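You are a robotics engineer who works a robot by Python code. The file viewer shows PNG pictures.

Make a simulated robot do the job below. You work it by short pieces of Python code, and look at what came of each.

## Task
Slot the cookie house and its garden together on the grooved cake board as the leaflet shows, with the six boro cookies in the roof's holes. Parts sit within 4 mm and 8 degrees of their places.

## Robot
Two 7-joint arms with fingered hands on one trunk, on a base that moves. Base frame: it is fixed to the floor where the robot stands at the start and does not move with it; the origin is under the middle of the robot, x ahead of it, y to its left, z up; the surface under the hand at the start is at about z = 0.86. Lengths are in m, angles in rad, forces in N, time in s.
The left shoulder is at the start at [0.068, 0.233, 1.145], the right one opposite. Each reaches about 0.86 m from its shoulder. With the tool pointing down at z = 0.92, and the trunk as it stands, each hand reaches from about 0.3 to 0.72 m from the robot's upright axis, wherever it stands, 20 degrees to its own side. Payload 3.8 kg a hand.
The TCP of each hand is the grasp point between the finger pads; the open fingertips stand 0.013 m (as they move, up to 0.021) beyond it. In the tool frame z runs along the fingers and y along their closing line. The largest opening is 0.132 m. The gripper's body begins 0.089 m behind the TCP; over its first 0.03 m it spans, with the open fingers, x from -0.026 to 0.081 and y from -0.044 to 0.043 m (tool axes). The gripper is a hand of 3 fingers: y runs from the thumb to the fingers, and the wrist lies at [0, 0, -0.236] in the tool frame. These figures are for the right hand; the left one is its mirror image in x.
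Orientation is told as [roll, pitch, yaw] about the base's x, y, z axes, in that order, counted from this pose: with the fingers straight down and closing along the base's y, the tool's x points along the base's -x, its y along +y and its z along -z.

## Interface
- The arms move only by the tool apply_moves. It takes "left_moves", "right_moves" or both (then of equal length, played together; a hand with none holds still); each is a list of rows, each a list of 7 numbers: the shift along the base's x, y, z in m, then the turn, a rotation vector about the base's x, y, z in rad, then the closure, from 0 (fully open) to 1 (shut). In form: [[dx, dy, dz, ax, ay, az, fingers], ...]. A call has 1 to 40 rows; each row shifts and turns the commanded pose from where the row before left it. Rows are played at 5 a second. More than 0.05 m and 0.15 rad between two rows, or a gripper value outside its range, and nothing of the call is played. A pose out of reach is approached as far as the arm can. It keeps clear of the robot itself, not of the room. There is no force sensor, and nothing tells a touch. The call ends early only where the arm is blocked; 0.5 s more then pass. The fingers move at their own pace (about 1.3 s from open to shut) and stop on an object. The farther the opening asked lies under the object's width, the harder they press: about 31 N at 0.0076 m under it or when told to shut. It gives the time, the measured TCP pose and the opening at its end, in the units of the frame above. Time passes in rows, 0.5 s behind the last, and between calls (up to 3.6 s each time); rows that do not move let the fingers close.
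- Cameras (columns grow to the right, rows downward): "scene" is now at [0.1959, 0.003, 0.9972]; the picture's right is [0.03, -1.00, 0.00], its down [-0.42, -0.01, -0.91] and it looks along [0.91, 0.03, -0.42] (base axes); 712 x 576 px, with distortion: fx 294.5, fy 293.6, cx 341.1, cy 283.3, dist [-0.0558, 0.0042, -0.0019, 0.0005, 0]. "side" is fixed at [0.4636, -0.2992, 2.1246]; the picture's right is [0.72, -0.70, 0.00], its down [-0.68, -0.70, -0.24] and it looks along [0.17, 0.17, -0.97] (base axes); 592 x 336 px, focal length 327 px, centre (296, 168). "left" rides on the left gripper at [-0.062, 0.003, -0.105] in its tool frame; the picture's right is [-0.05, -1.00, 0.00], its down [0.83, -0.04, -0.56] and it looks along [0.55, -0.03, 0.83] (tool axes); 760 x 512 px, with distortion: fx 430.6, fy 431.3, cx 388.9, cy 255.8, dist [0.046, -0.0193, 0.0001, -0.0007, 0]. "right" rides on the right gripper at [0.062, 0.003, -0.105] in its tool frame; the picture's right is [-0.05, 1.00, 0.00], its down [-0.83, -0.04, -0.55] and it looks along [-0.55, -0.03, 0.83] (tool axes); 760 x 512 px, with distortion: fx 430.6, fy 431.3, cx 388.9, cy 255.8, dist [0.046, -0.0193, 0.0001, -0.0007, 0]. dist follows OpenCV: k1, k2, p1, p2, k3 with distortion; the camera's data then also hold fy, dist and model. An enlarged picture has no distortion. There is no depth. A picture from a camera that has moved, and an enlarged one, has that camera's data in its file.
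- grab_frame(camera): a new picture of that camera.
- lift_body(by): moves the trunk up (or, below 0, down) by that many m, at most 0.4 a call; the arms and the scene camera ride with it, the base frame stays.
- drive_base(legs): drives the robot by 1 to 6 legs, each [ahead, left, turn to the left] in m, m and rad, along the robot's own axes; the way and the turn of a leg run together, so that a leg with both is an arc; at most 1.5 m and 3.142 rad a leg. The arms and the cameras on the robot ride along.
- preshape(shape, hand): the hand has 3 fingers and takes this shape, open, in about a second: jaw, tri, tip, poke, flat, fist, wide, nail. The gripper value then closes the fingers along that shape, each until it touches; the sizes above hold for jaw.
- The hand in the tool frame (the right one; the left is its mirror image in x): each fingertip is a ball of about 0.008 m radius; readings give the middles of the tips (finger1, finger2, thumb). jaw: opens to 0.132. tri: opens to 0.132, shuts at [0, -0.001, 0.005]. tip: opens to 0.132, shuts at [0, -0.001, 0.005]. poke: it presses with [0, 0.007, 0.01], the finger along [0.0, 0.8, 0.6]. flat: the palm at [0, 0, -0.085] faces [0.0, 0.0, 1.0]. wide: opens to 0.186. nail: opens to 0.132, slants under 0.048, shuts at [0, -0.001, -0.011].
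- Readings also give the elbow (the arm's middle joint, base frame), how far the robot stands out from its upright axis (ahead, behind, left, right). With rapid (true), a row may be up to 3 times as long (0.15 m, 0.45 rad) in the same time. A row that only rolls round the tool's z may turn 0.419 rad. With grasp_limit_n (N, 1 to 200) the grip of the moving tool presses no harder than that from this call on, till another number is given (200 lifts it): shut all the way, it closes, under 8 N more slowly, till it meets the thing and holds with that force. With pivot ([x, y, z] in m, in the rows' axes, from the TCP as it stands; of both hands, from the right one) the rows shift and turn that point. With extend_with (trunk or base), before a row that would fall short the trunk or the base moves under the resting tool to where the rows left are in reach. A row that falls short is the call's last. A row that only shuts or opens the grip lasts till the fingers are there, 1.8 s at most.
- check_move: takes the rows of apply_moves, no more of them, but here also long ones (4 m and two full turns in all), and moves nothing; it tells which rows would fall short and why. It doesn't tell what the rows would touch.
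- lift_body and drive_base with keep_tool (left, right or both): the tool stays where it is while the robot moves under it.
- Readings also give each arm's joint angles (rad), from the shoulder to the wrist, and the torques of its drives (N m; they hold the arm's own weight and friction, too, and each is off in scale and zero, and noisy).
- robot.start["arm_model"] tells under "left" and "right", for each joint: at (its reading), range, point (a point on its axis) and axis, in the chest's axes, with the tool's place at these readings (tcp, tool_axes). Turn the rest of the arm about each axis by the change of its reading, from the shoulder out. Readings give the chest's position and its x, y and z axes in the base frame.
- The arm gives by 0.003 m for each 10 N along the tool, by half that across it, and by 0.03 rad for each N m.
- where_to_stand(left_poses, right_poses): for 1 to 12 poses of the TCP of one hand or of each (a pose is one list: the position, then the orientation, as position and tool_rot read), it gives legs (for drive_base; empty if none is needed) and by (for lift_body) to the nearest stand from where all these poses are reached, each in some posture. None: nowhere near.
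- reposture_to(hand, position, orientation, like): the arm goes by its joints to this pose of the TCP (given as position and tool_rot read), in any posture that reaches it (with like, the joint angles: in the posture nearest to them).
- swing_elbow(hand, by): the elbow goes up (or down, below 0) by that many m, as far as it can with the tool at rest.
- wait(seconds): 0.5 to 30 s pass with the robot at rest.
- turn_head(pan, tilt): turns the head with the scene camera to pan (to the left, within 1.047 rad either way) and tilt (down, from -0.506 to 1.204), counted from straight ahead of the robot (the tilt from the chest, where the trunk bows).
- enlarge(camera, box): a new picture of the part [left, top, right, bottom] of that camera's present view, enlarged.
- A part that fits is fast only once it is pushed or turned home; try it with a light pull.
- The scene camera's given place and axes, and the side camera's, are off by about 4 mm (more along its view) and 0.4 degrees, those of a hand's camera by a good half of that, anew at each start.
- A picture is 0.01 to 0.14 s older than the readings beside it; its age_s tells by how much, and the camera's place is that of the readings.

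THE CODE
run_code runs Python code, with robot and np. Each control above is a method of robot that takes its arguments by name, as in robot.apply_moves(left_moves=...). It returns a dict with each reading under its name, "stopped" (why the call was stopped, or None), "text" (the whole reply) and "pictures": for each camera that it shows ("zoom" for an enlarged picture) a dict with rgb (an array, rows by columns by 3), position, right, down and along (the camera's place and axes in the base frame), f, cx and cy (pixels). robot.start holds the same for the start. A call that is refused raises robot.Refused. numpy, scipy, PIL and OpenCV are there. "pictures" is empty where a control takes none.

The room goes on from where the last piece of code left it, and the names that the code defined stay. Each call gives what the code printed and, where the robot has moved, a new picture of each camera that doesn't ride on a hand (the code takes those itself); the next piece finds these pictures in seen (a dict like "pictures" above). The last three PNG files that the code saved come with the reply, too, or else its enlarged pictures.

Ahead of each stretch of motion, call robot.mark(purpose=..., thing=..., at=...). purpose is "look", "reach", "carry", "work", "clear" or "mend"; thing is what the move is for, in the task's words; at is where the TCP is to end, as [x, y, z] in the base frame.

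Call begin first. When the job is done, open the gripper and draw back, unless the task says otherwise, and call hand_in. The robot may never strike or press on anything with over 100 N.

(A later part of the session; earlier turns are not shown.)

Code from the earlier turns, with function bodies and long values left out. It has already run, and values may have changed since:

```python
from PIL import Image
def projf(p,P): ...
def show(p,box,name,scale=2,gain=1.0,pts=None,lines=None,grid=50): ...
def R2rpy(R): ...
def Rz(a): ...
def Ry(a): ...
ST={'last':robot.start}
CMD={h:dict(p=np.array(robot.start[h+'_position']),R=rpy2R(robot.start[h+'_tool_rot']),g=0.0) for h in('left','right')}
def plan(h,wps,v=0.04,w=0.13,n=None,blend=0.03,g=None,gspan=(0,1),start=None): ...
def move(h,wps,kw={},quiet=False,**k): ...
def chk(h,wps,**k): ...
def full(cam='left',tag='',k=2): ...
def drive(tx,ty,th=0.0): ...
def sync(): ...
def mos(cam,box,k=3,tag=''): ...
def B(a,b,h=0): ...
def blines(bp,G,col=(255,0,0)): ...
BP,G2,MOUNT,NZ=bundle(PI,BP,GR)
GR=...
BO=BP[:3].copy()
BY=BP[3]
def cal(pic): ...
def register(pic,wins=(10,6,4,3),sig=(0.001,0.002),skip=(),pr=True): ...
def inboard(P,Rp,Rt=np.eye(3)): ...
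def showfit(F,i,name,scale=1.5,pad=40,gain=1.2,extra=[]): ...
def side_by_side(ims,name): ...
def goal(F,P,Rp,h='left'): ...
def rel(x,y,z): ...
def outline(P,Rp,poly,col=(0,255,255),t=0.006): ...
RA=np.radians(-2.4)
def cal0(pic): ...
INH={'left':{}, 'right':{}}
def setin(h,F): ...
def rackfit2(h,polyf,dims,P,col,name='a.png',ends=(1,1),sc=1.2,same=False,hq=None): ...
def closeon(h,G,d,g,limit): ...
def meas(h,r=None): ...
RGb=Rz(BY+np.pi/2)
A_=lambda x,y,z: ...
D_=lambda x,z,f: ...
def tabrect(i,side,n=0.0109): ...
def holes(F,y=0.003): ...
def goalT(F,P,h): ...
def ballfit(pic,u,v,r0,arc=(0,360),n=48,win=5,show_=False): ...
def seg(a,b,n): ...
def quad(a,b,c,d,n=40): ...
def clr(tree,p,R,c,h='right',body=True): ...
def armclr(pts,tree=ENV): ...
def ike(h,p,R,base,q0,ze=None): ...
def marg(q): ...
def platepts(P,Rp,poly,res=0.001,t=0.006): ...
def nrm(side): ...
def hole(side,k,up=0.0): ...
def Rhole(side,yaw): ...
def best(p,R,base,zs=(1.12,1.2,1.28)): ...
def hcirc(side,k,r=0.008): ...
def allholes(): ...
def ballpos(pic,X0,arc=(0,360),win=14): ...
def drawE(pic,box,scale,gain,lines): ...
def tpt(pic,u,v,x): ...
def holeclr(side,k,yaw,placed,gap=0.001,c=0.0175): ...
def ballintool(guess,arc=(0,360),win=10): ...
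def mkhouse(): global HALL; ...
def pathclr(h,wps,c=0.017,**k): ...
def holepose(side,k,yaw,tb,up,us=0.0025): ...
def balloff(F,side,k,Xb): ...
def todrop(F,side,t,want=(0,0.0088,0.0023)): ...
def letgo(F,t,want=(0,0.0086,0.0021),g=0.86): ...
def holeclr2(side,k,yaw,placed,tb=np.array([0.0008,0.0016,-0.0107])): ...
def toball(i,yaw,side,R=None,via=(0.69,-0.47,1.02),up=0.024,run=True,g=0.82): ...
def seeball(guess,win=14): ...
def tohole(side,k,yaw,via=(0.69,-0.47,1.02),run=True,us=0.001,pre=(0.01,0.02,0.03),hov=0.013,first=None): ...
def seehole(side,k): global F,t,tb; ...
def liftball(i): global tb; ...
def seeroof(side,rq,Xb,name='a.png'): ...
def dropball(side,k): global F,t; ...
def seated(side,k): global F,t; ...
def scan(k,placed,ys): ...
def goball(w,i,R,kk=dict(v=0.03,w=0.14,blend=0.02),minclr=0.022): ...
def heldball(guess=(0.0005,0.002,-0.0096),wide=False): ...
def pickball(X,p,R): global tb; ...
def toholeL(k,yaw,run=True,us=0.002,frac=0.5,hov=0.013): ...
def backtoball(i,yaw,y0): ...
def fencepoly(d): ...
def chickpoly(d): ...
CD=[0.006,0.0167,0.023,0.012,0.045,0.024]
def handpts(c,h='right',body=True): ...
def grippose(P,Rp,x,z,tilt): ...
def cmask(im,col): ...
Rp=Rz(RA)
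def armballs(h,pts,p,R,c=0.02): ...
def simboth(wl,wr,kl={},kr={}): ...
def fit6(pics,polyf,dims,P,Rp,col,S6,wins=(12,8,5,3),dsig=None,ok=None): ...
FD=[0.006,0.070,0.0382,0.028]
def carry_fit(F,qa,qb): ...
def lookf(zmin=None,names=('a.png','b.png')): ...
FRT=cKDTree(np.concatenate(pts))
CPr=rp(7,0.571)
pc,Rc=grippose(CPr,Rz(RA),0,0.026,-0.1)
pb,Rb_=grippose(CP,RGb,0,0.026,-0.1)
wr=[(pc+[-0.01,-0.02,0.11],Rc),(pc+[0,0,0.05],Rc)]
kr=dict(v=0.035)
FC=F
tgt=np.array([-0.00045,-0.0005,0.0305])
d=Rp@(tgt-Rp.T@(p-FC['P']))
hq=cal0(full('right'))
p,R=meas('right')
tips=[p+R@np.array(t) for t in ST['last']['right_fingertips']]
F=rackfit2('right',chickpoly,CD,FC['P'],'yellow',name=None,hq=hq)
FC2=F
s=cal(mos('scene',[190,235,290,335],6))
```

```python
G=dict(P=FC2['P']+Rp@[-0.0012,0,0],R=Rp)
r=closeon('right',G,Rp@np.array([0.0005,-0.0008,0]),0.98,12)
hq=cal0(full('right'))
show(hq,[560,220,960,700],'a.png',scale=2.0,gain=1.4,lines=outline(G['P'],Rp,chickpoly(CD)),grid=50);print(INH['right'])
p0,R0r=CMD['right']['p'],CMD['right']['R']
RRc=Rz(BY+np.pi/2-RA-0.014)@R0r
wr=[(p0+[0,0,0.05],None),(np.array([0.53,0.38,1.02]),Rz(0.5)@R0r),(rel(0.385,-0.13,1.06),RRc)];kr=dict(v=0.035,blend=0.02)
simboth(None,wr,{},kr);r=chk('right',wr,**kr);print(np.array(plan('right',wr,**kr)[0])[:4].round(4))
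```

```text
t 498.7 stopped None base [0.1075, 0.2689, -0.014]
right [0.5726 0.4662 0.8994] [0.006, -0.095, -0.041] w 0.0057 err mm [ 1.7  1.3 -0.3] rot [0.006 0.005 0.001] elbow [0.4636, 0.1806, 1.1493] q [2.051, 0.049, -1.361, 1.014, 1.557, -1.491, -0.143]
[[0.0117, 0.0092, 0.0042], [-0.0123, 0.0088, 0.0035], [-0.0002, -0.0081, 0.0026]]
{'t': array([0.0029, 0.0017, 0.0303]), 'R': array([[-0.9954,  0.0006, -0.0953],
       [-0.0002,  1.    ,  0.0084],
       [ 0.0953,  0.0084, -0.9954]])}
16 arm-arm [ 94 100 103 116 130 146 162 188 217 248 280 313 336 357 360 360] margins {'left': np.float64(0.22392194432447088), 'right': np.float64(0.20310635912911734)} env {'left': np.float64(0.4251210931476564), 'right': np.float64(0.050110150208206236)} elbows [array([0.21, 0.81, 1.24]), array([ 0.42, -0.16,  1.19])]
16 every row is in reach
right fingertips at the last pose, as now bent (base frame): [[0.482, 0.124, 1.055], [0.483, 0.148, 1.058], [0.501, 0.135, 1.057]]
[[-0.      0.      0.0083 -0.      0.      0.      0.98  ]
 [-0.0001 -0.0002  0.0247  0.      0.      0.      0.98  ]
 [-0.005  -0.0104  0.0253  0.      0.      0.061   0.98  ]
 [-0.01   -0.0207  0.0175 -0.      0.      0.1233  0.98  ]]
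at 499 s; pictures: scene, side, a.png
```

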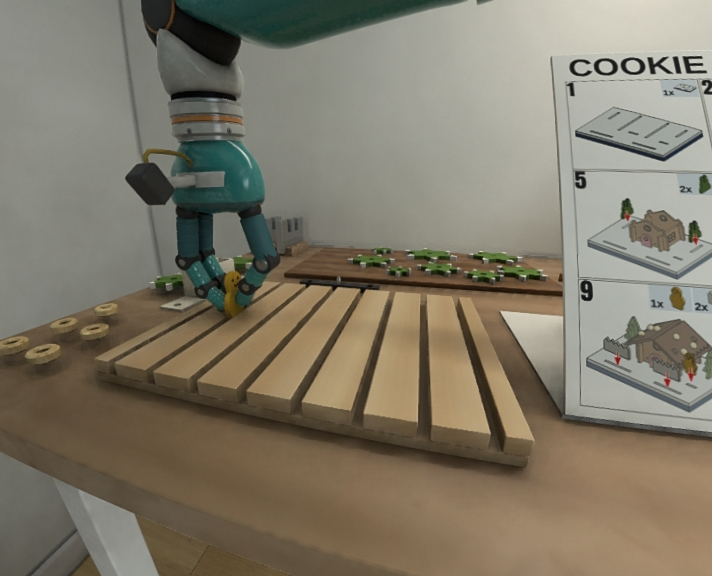

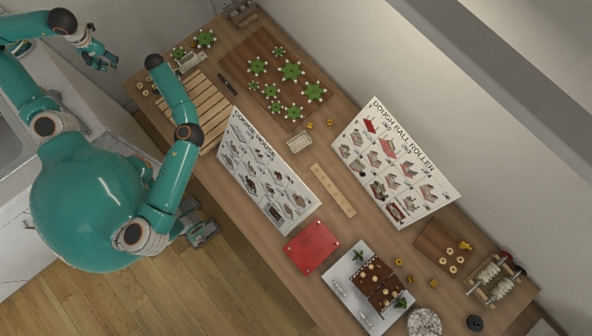

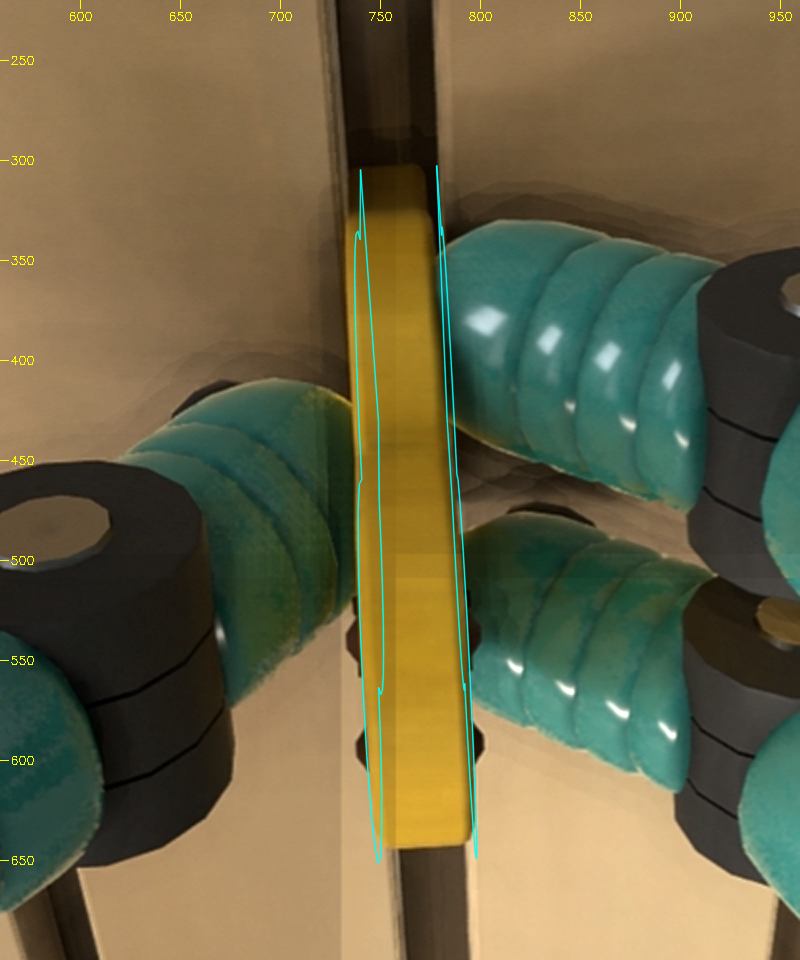

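```python
robot.mark(purpose='carry',thing='chick',at=pb.tolist())
r=move('right',wr,**kr);print(r['right_fingertips'])
if not r['stopped'] and r['right_width']>0.002:
    r=drive(0.05,-0.53,0.0);sync();print(r['right_fingertips'])
p,R=meas('right');hq=cal(full('right'));P=p+R@INH['right']['t'];Rq=R@INH['right']['R']
show(hq,[560,220,960,700],'a.png',scale=2.0,gain=1.4,lines=outline(P,Rq,chickpoly(CD)),grid=50)
```

```text
t 502.3 stopped None base [0.1075, 0.2689, -0.014]
right [0.4918 0.1331 1.0603] [0.009, -0.095, 1.505] w 0.0054 err mm [ 1.2 -0.4  0.3] rot [-0.004  0.009  0.007] elbow [0.4223, -0.1646, 1.1982] q [1.841, 1.157, -0.88, 2.089, 1.951, -1.768, -1.651]
[[0.0117, 0.0092, 0.0042], [-0.0123, 0.0088, 0.0035], [-0.0002, -0.0081, 0.0026]]
t 509.7 stopped None base [0.0519, -0.5222, 0.004]
left [ 0.3716 -0.1712  1.0803] [-0.003, -0.002, 0.792] w 0.0127 err mm [ 4.2 -5.3 -0.7] rot [-0.001 -0.004 -0.006] elbow [0.1521, 0.0184, 1.2421] q [2.054, 1.958, -1.213, 2.232, -1.045, 1.772, 0.024]
right [ 0.4369 -0.6538  1.0598] [0.01, -0.093, 1.514] w 0.0054 err mm [-0.5 -3.1 -0.2] rot [-0.006  0.01  -0.002] elbow [0.3682, -0.9502, 1.2007] q [1.843, 1.155, -0.88, 2.089, 1.951, -1.768, -1.648]
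[[0.0117, 0.0092, 0.0042], [-0.0123, 0.0088, 0.0035], [-0.0002, -0.0081, 0.0026]]
at 510 s; pictures: scene, side, a.png
```

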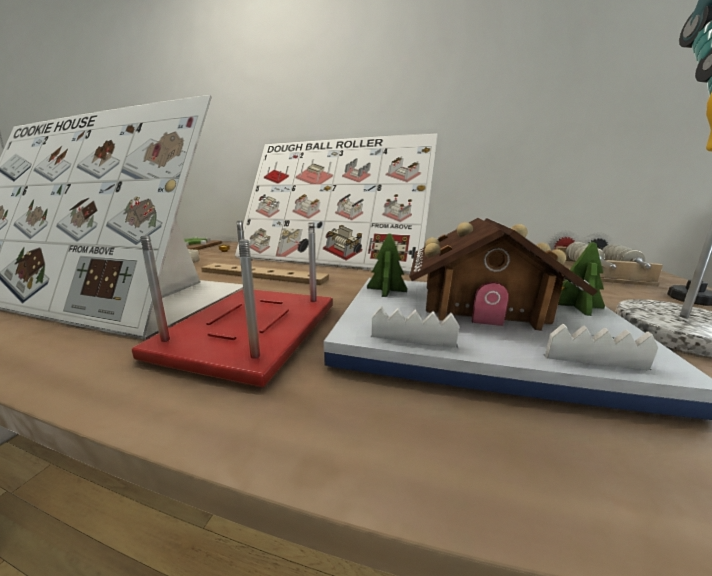

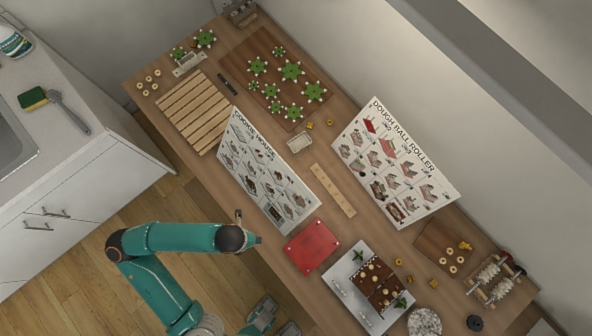

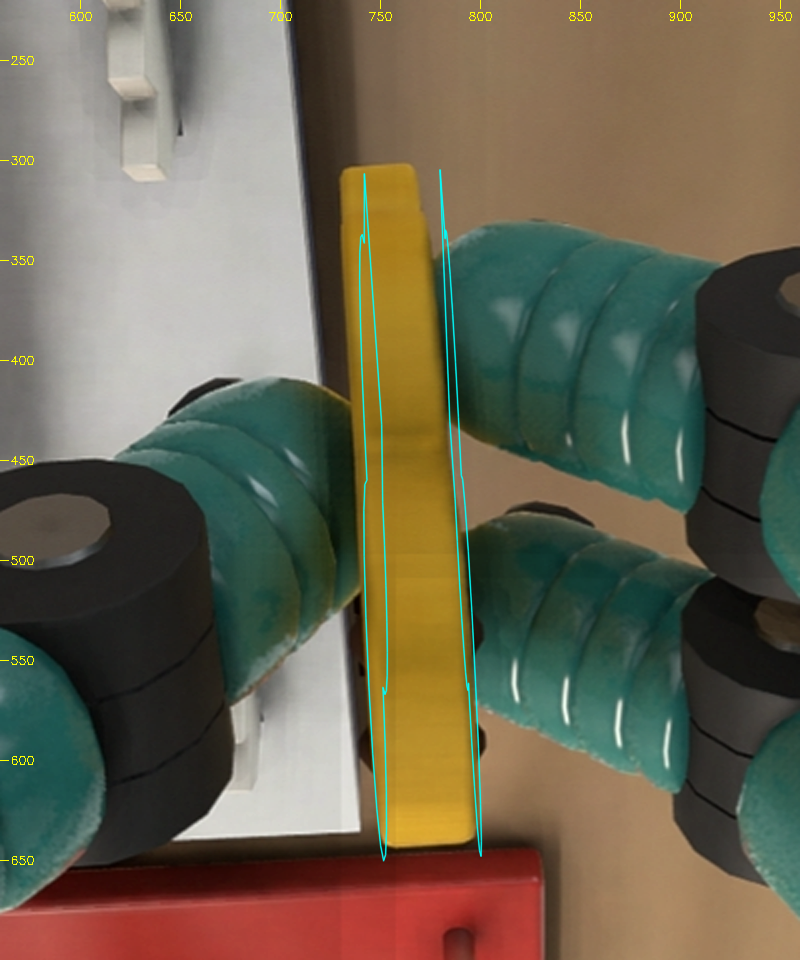

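```python
F=fit6([hq],chickpoly,CD,P,Rq,'yellow',[0.0003,0.003,0.0003,0.08,0.002,0.04],wins=(14,10,7,5,3));FCH=F;showfit(F,0,'a.png',2);print(inboard(F['P'],F['R'],Rz(np.pi/2)));setin('right',F)
sq=register(mos('scene',[315,205,704,425],4),sig=(0.002,0.002),skip=('fl','fr','chick','door','wl','wr','tl','tr'))
show(sq,[0,0,sq['rgb'].shape[1],sq['rgb'].shape[0]],'b.png',scale=0.8,lines=blines(BP,GR)+outline(B(-0.078,-0.068,-0.01),RGb,fencepoly(FD))+outline(B(-0.078,0.068,-0.01),RGb,fencepoly(FD)),grid=0)
RT1=Rz(BY)@Ry(np.radians(-0.3))@Rz(np.pi/2)
for hh in(0.01,0,-0.0095):
    p,R=goal(F,B(-0.03,-0.1,hh),RT1,'right');print(hh,p,R2rpy(R),[round(1000*clr(t,p,R,c),1) for t in(HALL,FRT) for c in(0.0095,0.014)])
p,R=goal(F,B(-0.03,-0.1,0.010),RT1,'right')
wr=[(p+Rz(BY)@[-0.008,-0.003,0.065],R),(p,R)];kr=dict(v=0.022,blend=0.02);pathclr('right',wr,c=0.0095,**kr);chk('right',wr,**kr)
```

```text
fit n [123] med [0.16] x mm [-0.19 -1.99 -1.51] deg [-1.92  0.   -0.06] dims [ 6.  16.7 23.  12.  45.  24. ]
(array([-115.97,  -83.5 ,  140.32]), array([ 0.02, -1.86,  0.07]))
reg scene [ 0.3 -0.1 -0.4  0.  -0.1  0.3] 69 0.05
0.01 [ 0.5224 -0.6755  0.9299] [ 0.0273 -0.0998  1.5134] [np.float64(1.9), np.float64(4.4), np.float64(24.0), np.float64(21.3)]
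0 [ 0.5224 -0.6755  0.9199] [ 0.0273 -0.0998  1.5134] [np.float64(6.7), np.float64(8.8), np.float64(16.7), np.float64(13.8)]
-0.0095 [ 0.5224 -0.6755  0.9104] [ 0.0273 -0.0998  1.5134] [np.float64(11.5), np.float64(12.8), np.float64(11.6), np.float64(8.0)]
10 rows; hand clr 0.075 arm clr 0.109 margin 0.24 [ 1.59  1.1  -1.    1.88  1.64 -1.62 -1.94] [ 0.377 -0.955  1.125]
  house/balls [113 101  86  72  61  47  30  13   2   2]
10 every row is in reach
right fingertips at the last pose, as now bent (base frame): [[0.512, -0.686, 0.925], [0.514, -0.662, 0.927], [0.531, -0.675, 0.926]]
at 510 s; pictures: scene, side, a.png, b.png
```

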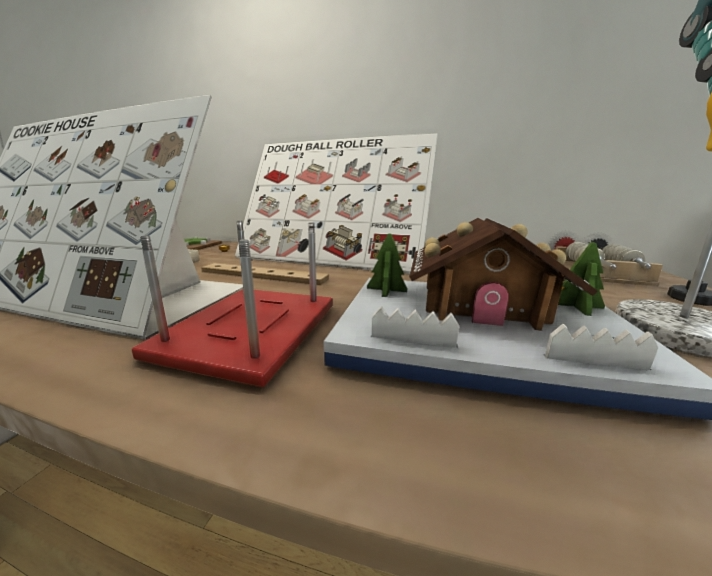

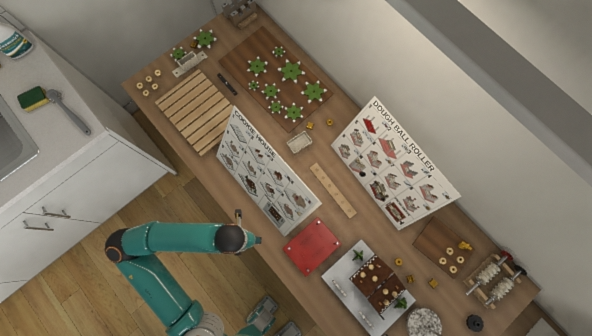

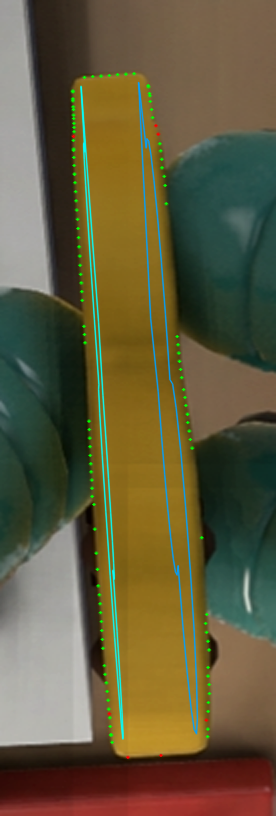

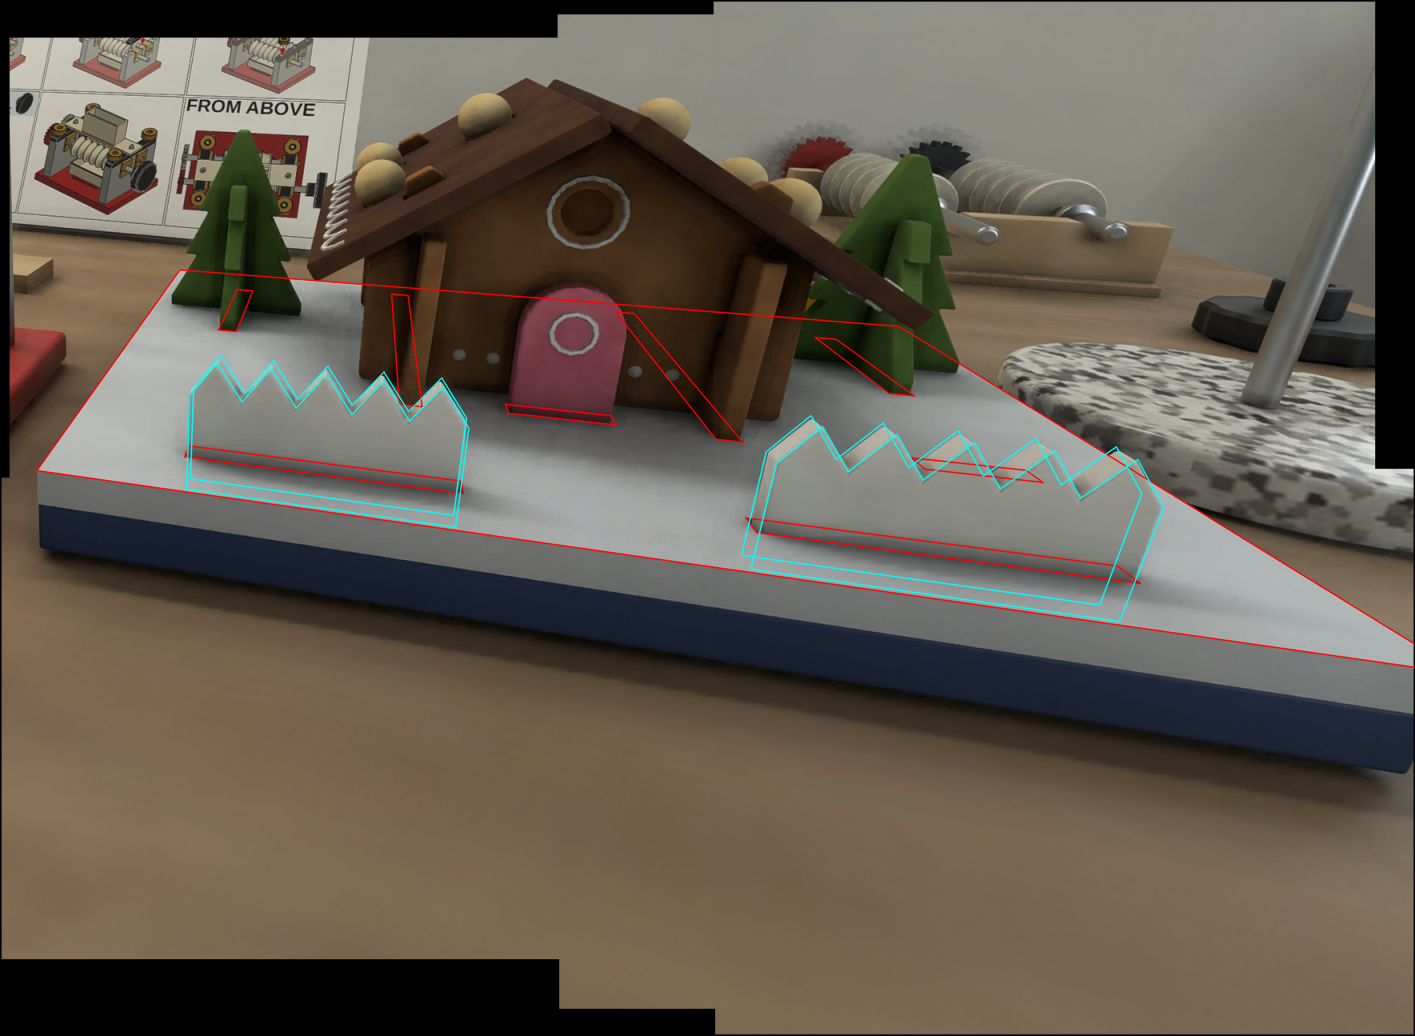

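```python
Hb=(HALL.data-BO)@Rz(BY)*1000;m=(Hb[:,1]<-70)&(Hb[:,0]<0);print(Hb[m].min(0),Hb[m].max(0));print(Hb[m][Hb[m][:,1].argmin()],Hb[m][Hb[m][:,2].argmin()])
Q=np.array(chickpoly(CD));Qd=np.concatenate([seg(np.r_[Q[i],0],np.r_[Q[(i+1)%len(Q)],0],6) for i in range(len(Q))])[:,:2]
CPTS=np.concatenate([np.c_[Qd[:,0],np.full(len(Qd),y),Qd[:,1]] for y in(-0.003,0.003)])
def cc(a,b,hh):
    p,R=goal(FCH,B(a,b,hh),RT1,'right');return clr(HALL,p,R,0.0095)*1000,HALL.query(B(a,b,hh)+CPTS@RT1.T)[0].min()*1000,clr(FRT,p,R,0.0095)*1000
for a,b in[(-0.03,-0.1),(-0.03,-0.105),(-0.03,-0.110),(-0.036,-0.110),(-0.03,-0.115)]:
    print(a,b,' '.join('%d:(%.0f,%.0f,%.0f)'%(hh*1000,*cc(a,b,hh)) for hh in(0.05,0.04,0.03,0.02,0.015,0.01,0.006,0.003,0,-0.005,-0.01)))
```

```text
[-34.6739 -79.2542  37.6081] [ -0.6284 -70.7431  48.1467]
[-34.6279 -79.2542  42.6044] [-34.6451 -75.9321  37.6081]
-0.03 -0.1 50:(26,11,51) 40:(18,9,44) 30:(10,7,38) 20:(3,4,32) 15:(1,5,28) 10:(2,6,24) 6:(4,8,21) 3:(5,10,19) 0:(7,9,17) -5:(9,9,14) -10:(12,10,11)
-0.03 -0.105 50:(28,16,51) 40:(20,14,44) 30:(13,11,38) 20:(7,9,31) 15:(6,10,27) 10:(6,11,23) 6:(8,13,20) 3:(9,14,18) 0:(10,14,16) -5:(13,14,13) -10:(15,15,10)
-0.03 -0.11 50:(31,20,51) 40:(23,19,44) 30:(17,16,37) 20:(12,14,31) 15:(11,14,27) 10:(11,16,23) 6:(12,17,20) 3:(13,18,18) 0:(14,19,16) -5:(16,19,13) -10:(15,20,11)
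-0.036 -0.11 50:(33,20,48) 40:(26,19,40) 30:(18,16,33) 20:(14,14,27) 15:(13,14,23) 10:(13,16,20) 6:(14,17,17) 3:(15,18,14) 0:(17,19,12) -5:(19,19,8) -10:(21,20,5)
-0.03 -0.115 50:(34,25,52) 40:(27,24,44) 30:(21,21,38) 20:(16,19,32) 15:(16,19,28) 10:(16,20,24) 6:(17,22,21) 3:(18,23,19) 0:(18,24,17) -5:(19,24,14) -10:(17,25,12)
at 510 s; pictures: none, as the robot has not moved
```

```python
gg=lambda a,b,hh:goal(FCH,B(a,b,hh),RT1,'right')
wr=[gg(-0.040,-0.110,0.075),gg(-0.032,-0.111,0.016),gg(-0.0305,-0.102,0.005)];kr=dict(v=0.016,blend=0.005)
pathclr('right',wr,c=0.0095,**kr)
r=move('right',wr,**kr);print(r['right_fingertips'])
SK=('fl','fr','door','wl','wr','tl','tr')
sq=register(mos('scene',[315,205,704,425],5),sig=(0.002,0.002),skip=SK+('chick',));hq=register(full('right'),sig=(0.002,0.002),wins=(14,10,6,4,3),skip=('fl','fr'))
P,Rq=carry_fit(FCH,FCH['pics'][0],hq);print(inboard(P,Rq,Rz(np.pi/2)));ol=outline(P,Rq,chickpoly(CD))
show(hq,[350,0,1488,1005],'a.png',scale=1.1,gain=1.3,lines=blines(BP,GR)+ol)
uv=projf(sq,P+[0,0,0.025])[0];show(sq,[uv[0]-330,uv[1]-330,uv[0]+330,uv[1]+330],'b.png',scale=1.6,lines=blines(BP,GR)+ol)
```

```text
14 rows; hand clr 0.073 arm clr 0.106 margin 0.24 [ 1.57  1.1  -0.99  1.89  1.63 -1.62 -1.95] [ 0.375 -0.956  1.121]
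  house/balls [115 107  97  87  77  69  62  54  42  30  19  12   7   6]
t 512.9 stopped None base [0.0519, -0.5224, 0.004]
right [ 0.5219 -0.6781  0.9246] [0.035, -0.09, 1.513] w 0.0054 err mm [ 0.2 -0.6 -0.3] rot [-0.009  0.008  0.   ] elbow [0.3765, -0.9554, 1.1263] q [1.588, 1.087, -1.023, 1.874, 1.639, -1.613, -1.948]
[[0.0117, 0.0092, 0.0042], [-0.0123, 0.0088, 0.0035], [-0.0002, -0.0081, 0.0026]]
reg scene [-0.2 -0.1  0.3 -0.4  0.7 -0.1] 64 0.07
reg right [-1.9  2.5 -0.2  0.   2.1  1.8] 50 0.09
(array([ -29.95, -100.31,    5.53]), array([-0.26, -0.18,  0.12]))
at 513 s; pictures: scene, side, a.png, b.png
```

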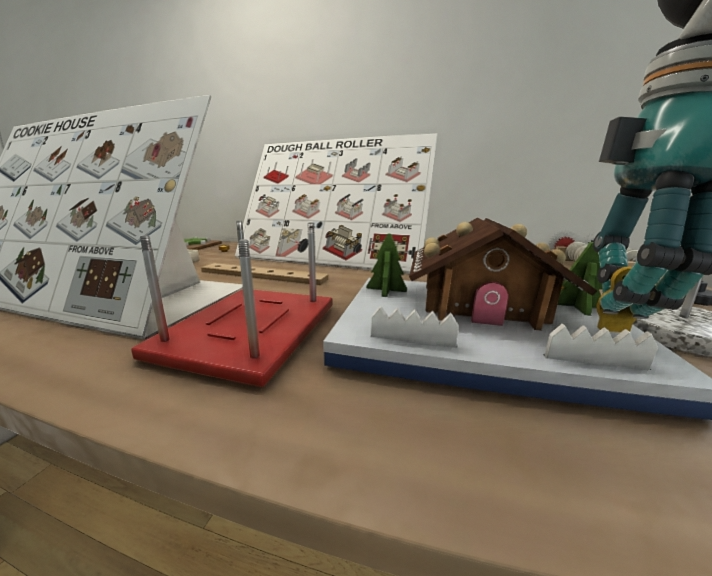

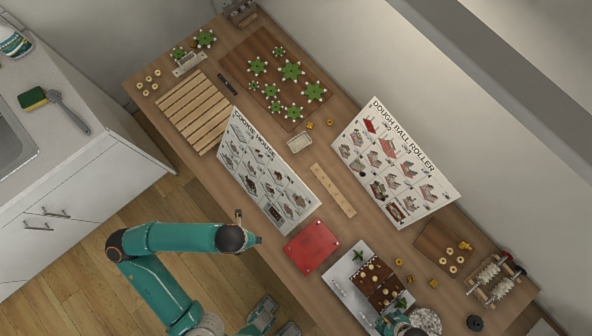

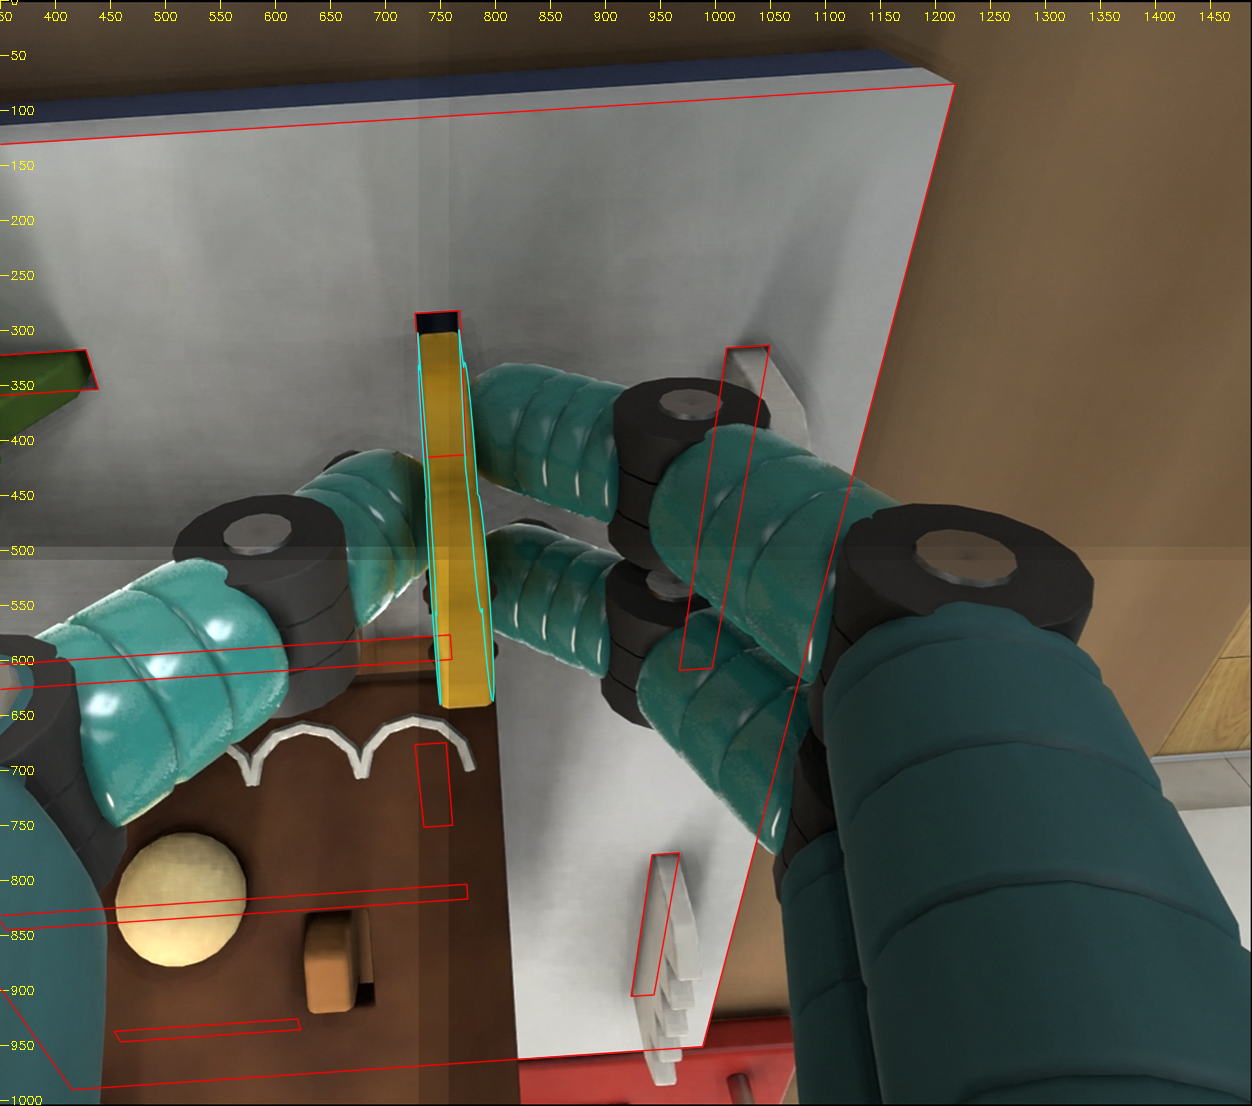

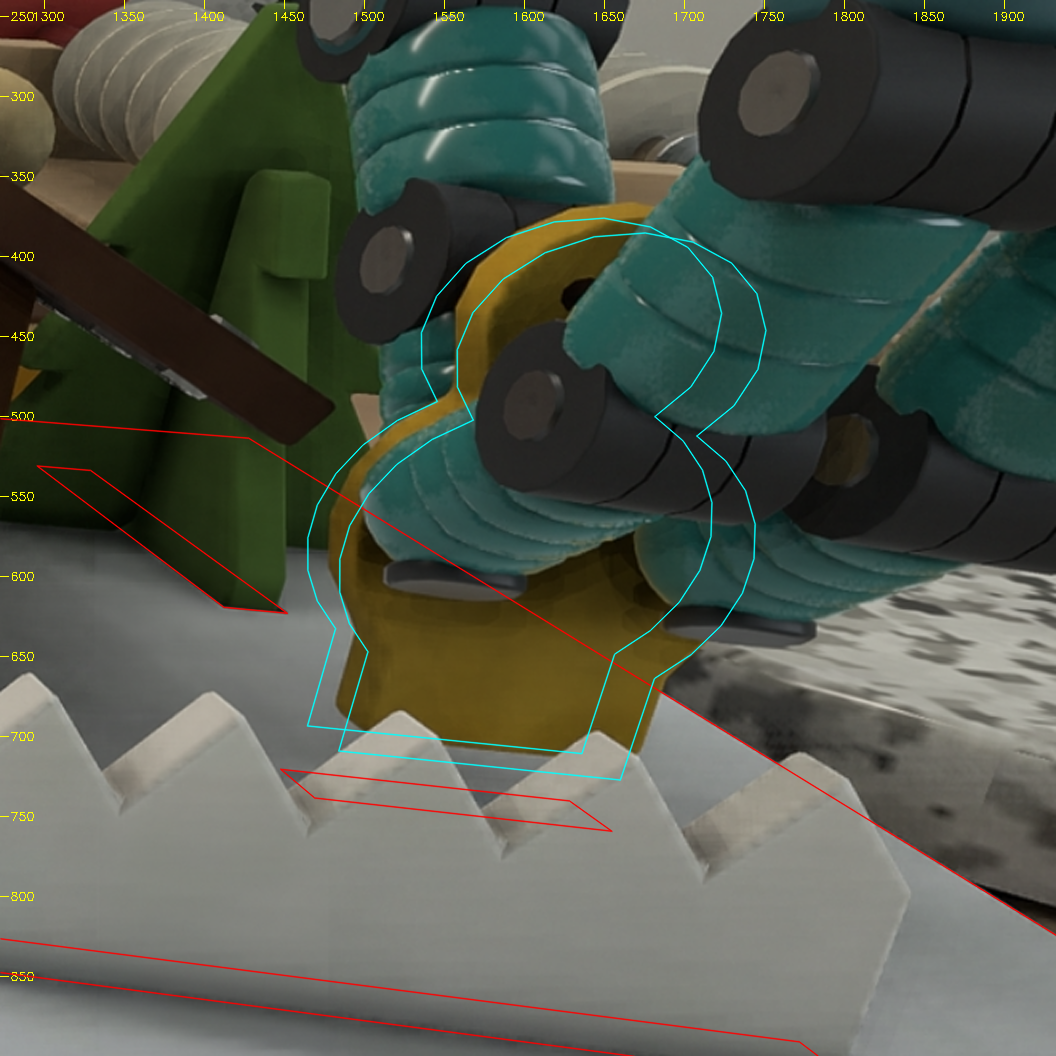

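```python
F=fit6([hq,sq],chickpoly,CD,P+Rz(BY)@[0,-0.0015,0.0018],Rq,'yellow',[0.002,0.002,0.002,0.02,0.02,0.02],wins=(8,6,4,3),dsig=[1e-7,0.001,0.001,0.001,0.002,0.0002]);FC3=F
print(inboard(F['P'],F['R'],Rz(np.pi/2)))
side_by_side([showfit(F,0,None,2.2,gain=1.4),showfit(F,1,None,2.2,gain=1.6,extra=blines(BP,GR))],'a.png')
```

```text
fit n [132, 77] med [0.33, 0.15] x mm [-0.04 -0.3  -0.25] deg [-0.3   0.31 -0.94] dims [ 6.   16.87 22.73 11.87 45.45 23.98]
(array([ -29.65, -101.85,    7.08]), array([-0.57, -0.48, -0.81]))
at 513 s; pictures: a.png
```

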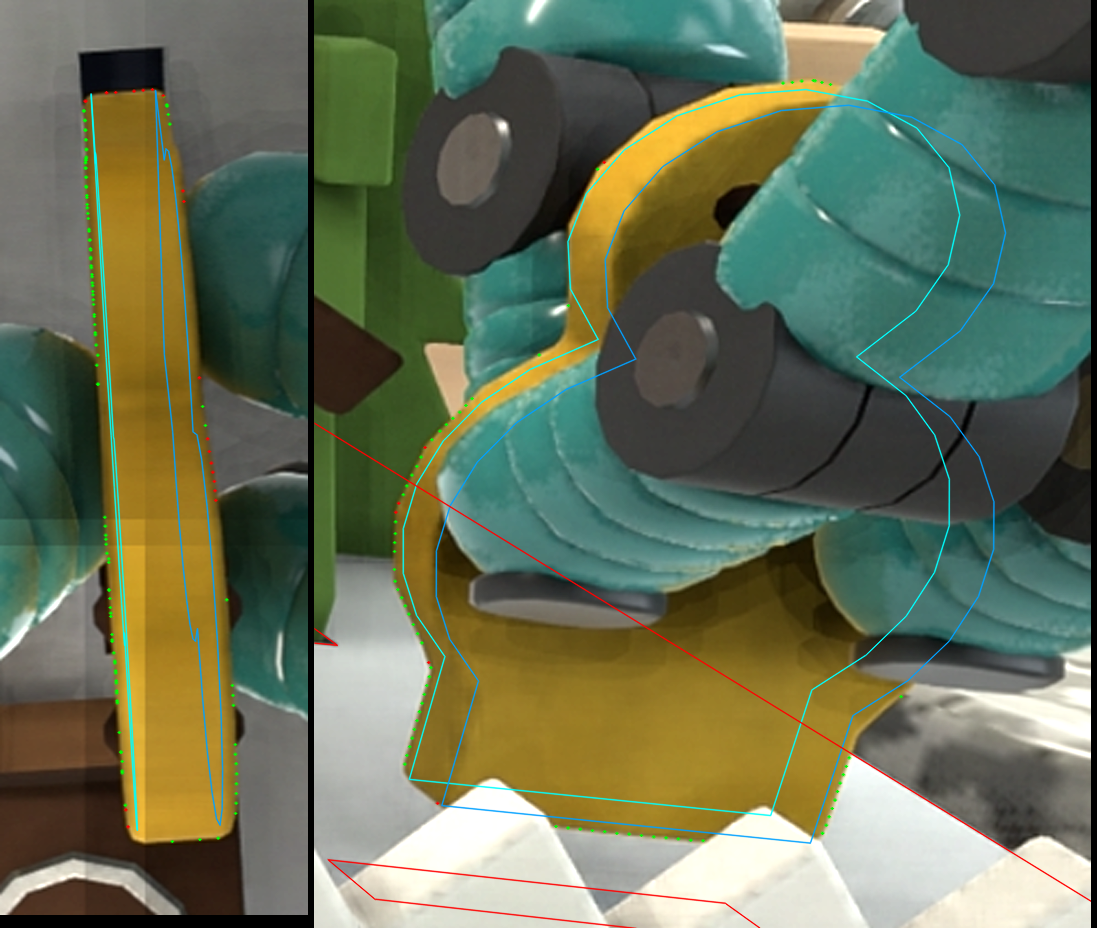

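```python
CD=list(F['dims']);setin('right',F)
g_=goal(F,B(-0.0299,-0.100,0.0015),F['R'],'right')
r=move('right',[g_],v=0.004,w=0.01)
def lookc(Fo,hqo,zmin=None):
    sq=register(mos('scene',[315,205,704,425],5),sig=(0.002,0.002),skip=SK+('chick',));hq=register(full('right'),sig=(0.002,0.002),wins=(14,10,6,4,3),skip=('fl','fr'))
    if zmin is not None: sq['zmin']=hq['zmin']=BO[2]+zmin
    P,Rq=carry_fit(Fo,hqo,hq);print('own camera',inboard(P,Rq,Rz(np.pi/2)))
    F=fit6([hq,sq],chickpoly,CD,P,Rq,'yellow',[0.002,0.002,0.002,0.01,0.01,0.005],wins=(8,6,4,3));print(inboard(F['P'],F['R'],Rz(np.pi/2)))
    side_by_side([showfit(F,0,None,2.2,gain=1.4,extra=blines(BP,GR)),showfit(F,1,None,2.2,gain=1.6,extra=blines(BP,GR))],'a.png');return F,hq,sq
F,hq,sq=lookc(F,hq)
```

```text
t 514.3 stopped None base [0.0519, -0.5224, 0.004]
right [ 0.5203 -0.6769  0.918 ] [0.035, -0.09, 1.513] w 0.0054 err mm [-1.3 -1.3 -1.4] rot [-0.009  0.008  0.   ] elbow [0.3769, -0.9543, 1.1239] q [1.58, 1.084, -1.026, 1.876, 1.628, -1.604, -1.944]
reg scene [-0.2 -0.1  0.2 -0.3  0.8  0. ] 64 0.07
reg right [-0.1  1.6 -1.1 -0.2  3.4 -0.1] 45 0.09
own camera (array([ -30.17, -100.6 ,    1.42]), array([-0.54, -0.48, -0.81]))
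fit n [112, 62] med [0.4, 0.37] x mm [-0.09 -0.11  0.  ] deg [-0.11  0.09  0.1 ] dims [ 6.   16.87 22.73 11.87 45.45 23.98]
(array([ -30.06, -100.69,    1.43]), array([-0.63, -0.59, -0.71]))
at 514 s; pictures: scene, side, a.png
```

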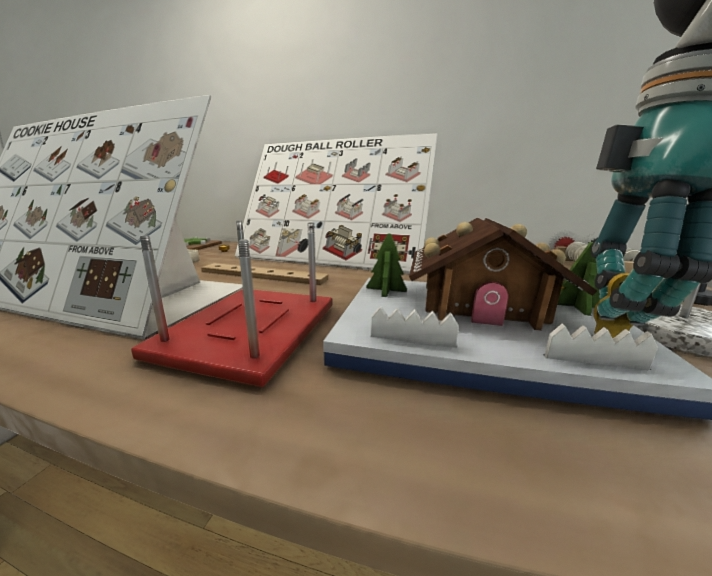

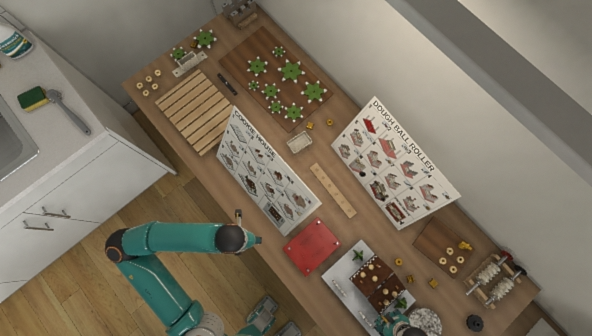

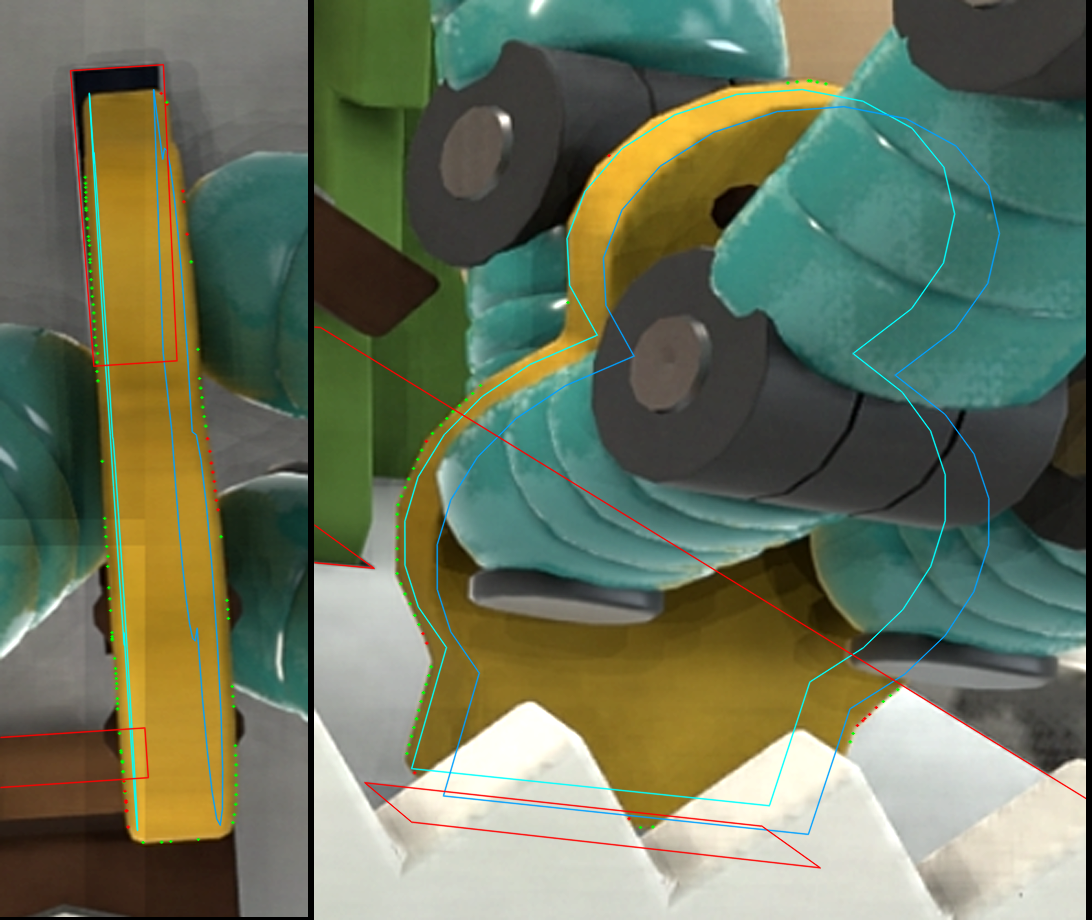

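```python
g1=goal(F,B(-0.0297,-0.1000,0.0008),F['R'],'right');wr=[g1,(g1[0]+[0,0,-0.0102],None)]
r=move('right',wr,v=0.0025,w=0.01,blend=0.0004);print(r['right_fingertips'])
F,hq,sq=lookc(F,hq,zmin=0.02)
Image.fromarray(hq['rgb']).resize((1100,743)).save('b.png')
```

```text
t 516.3 stopped None base [0.0519, -0.5224, 0.004]
right [ 0.5216 -0.6757  0.9083] [0.035, -0.09, 1.513] w 0.0054 err mm [-0.4 -0.7 -0.2] rot [-0.009  0.008  0.   ] elbow [0.3738, -0.9543, 1.1168] q [1.562, 1.077, -1.035, 1.876, 1.609, -1.588, -1.946]
[[0.0117, 0.0092, 0.0042], [-0.0123, 0.0088, 0.0035], [-0.0002, -0.0081, 0.0026]]
reg scene [-0.2 -0.1  0.2 -0.4  0.7  0.1] 63 0.07
reg right [-0.7  2.8 -0.2 -1.3  3.1  2.5] 33 0.08
own camera (array([ -30.04, -100.05,   -9.2 ]), array([-0.59, -0.59, -0.75]))
fit n [69, 17] med [0.29, 0.45] x mm [ 0.06  0.   -0.04] deg [-0.11 -0.08  0.23] dims [ 6.   16.87 22.73 11.87 45.45 23.98]
(array([-30.04, -99.99,  -9.25]), array([-0.51, -0.7 , -0.53]))
at 516 s; pictures: scene, side, a.png, b.png
```

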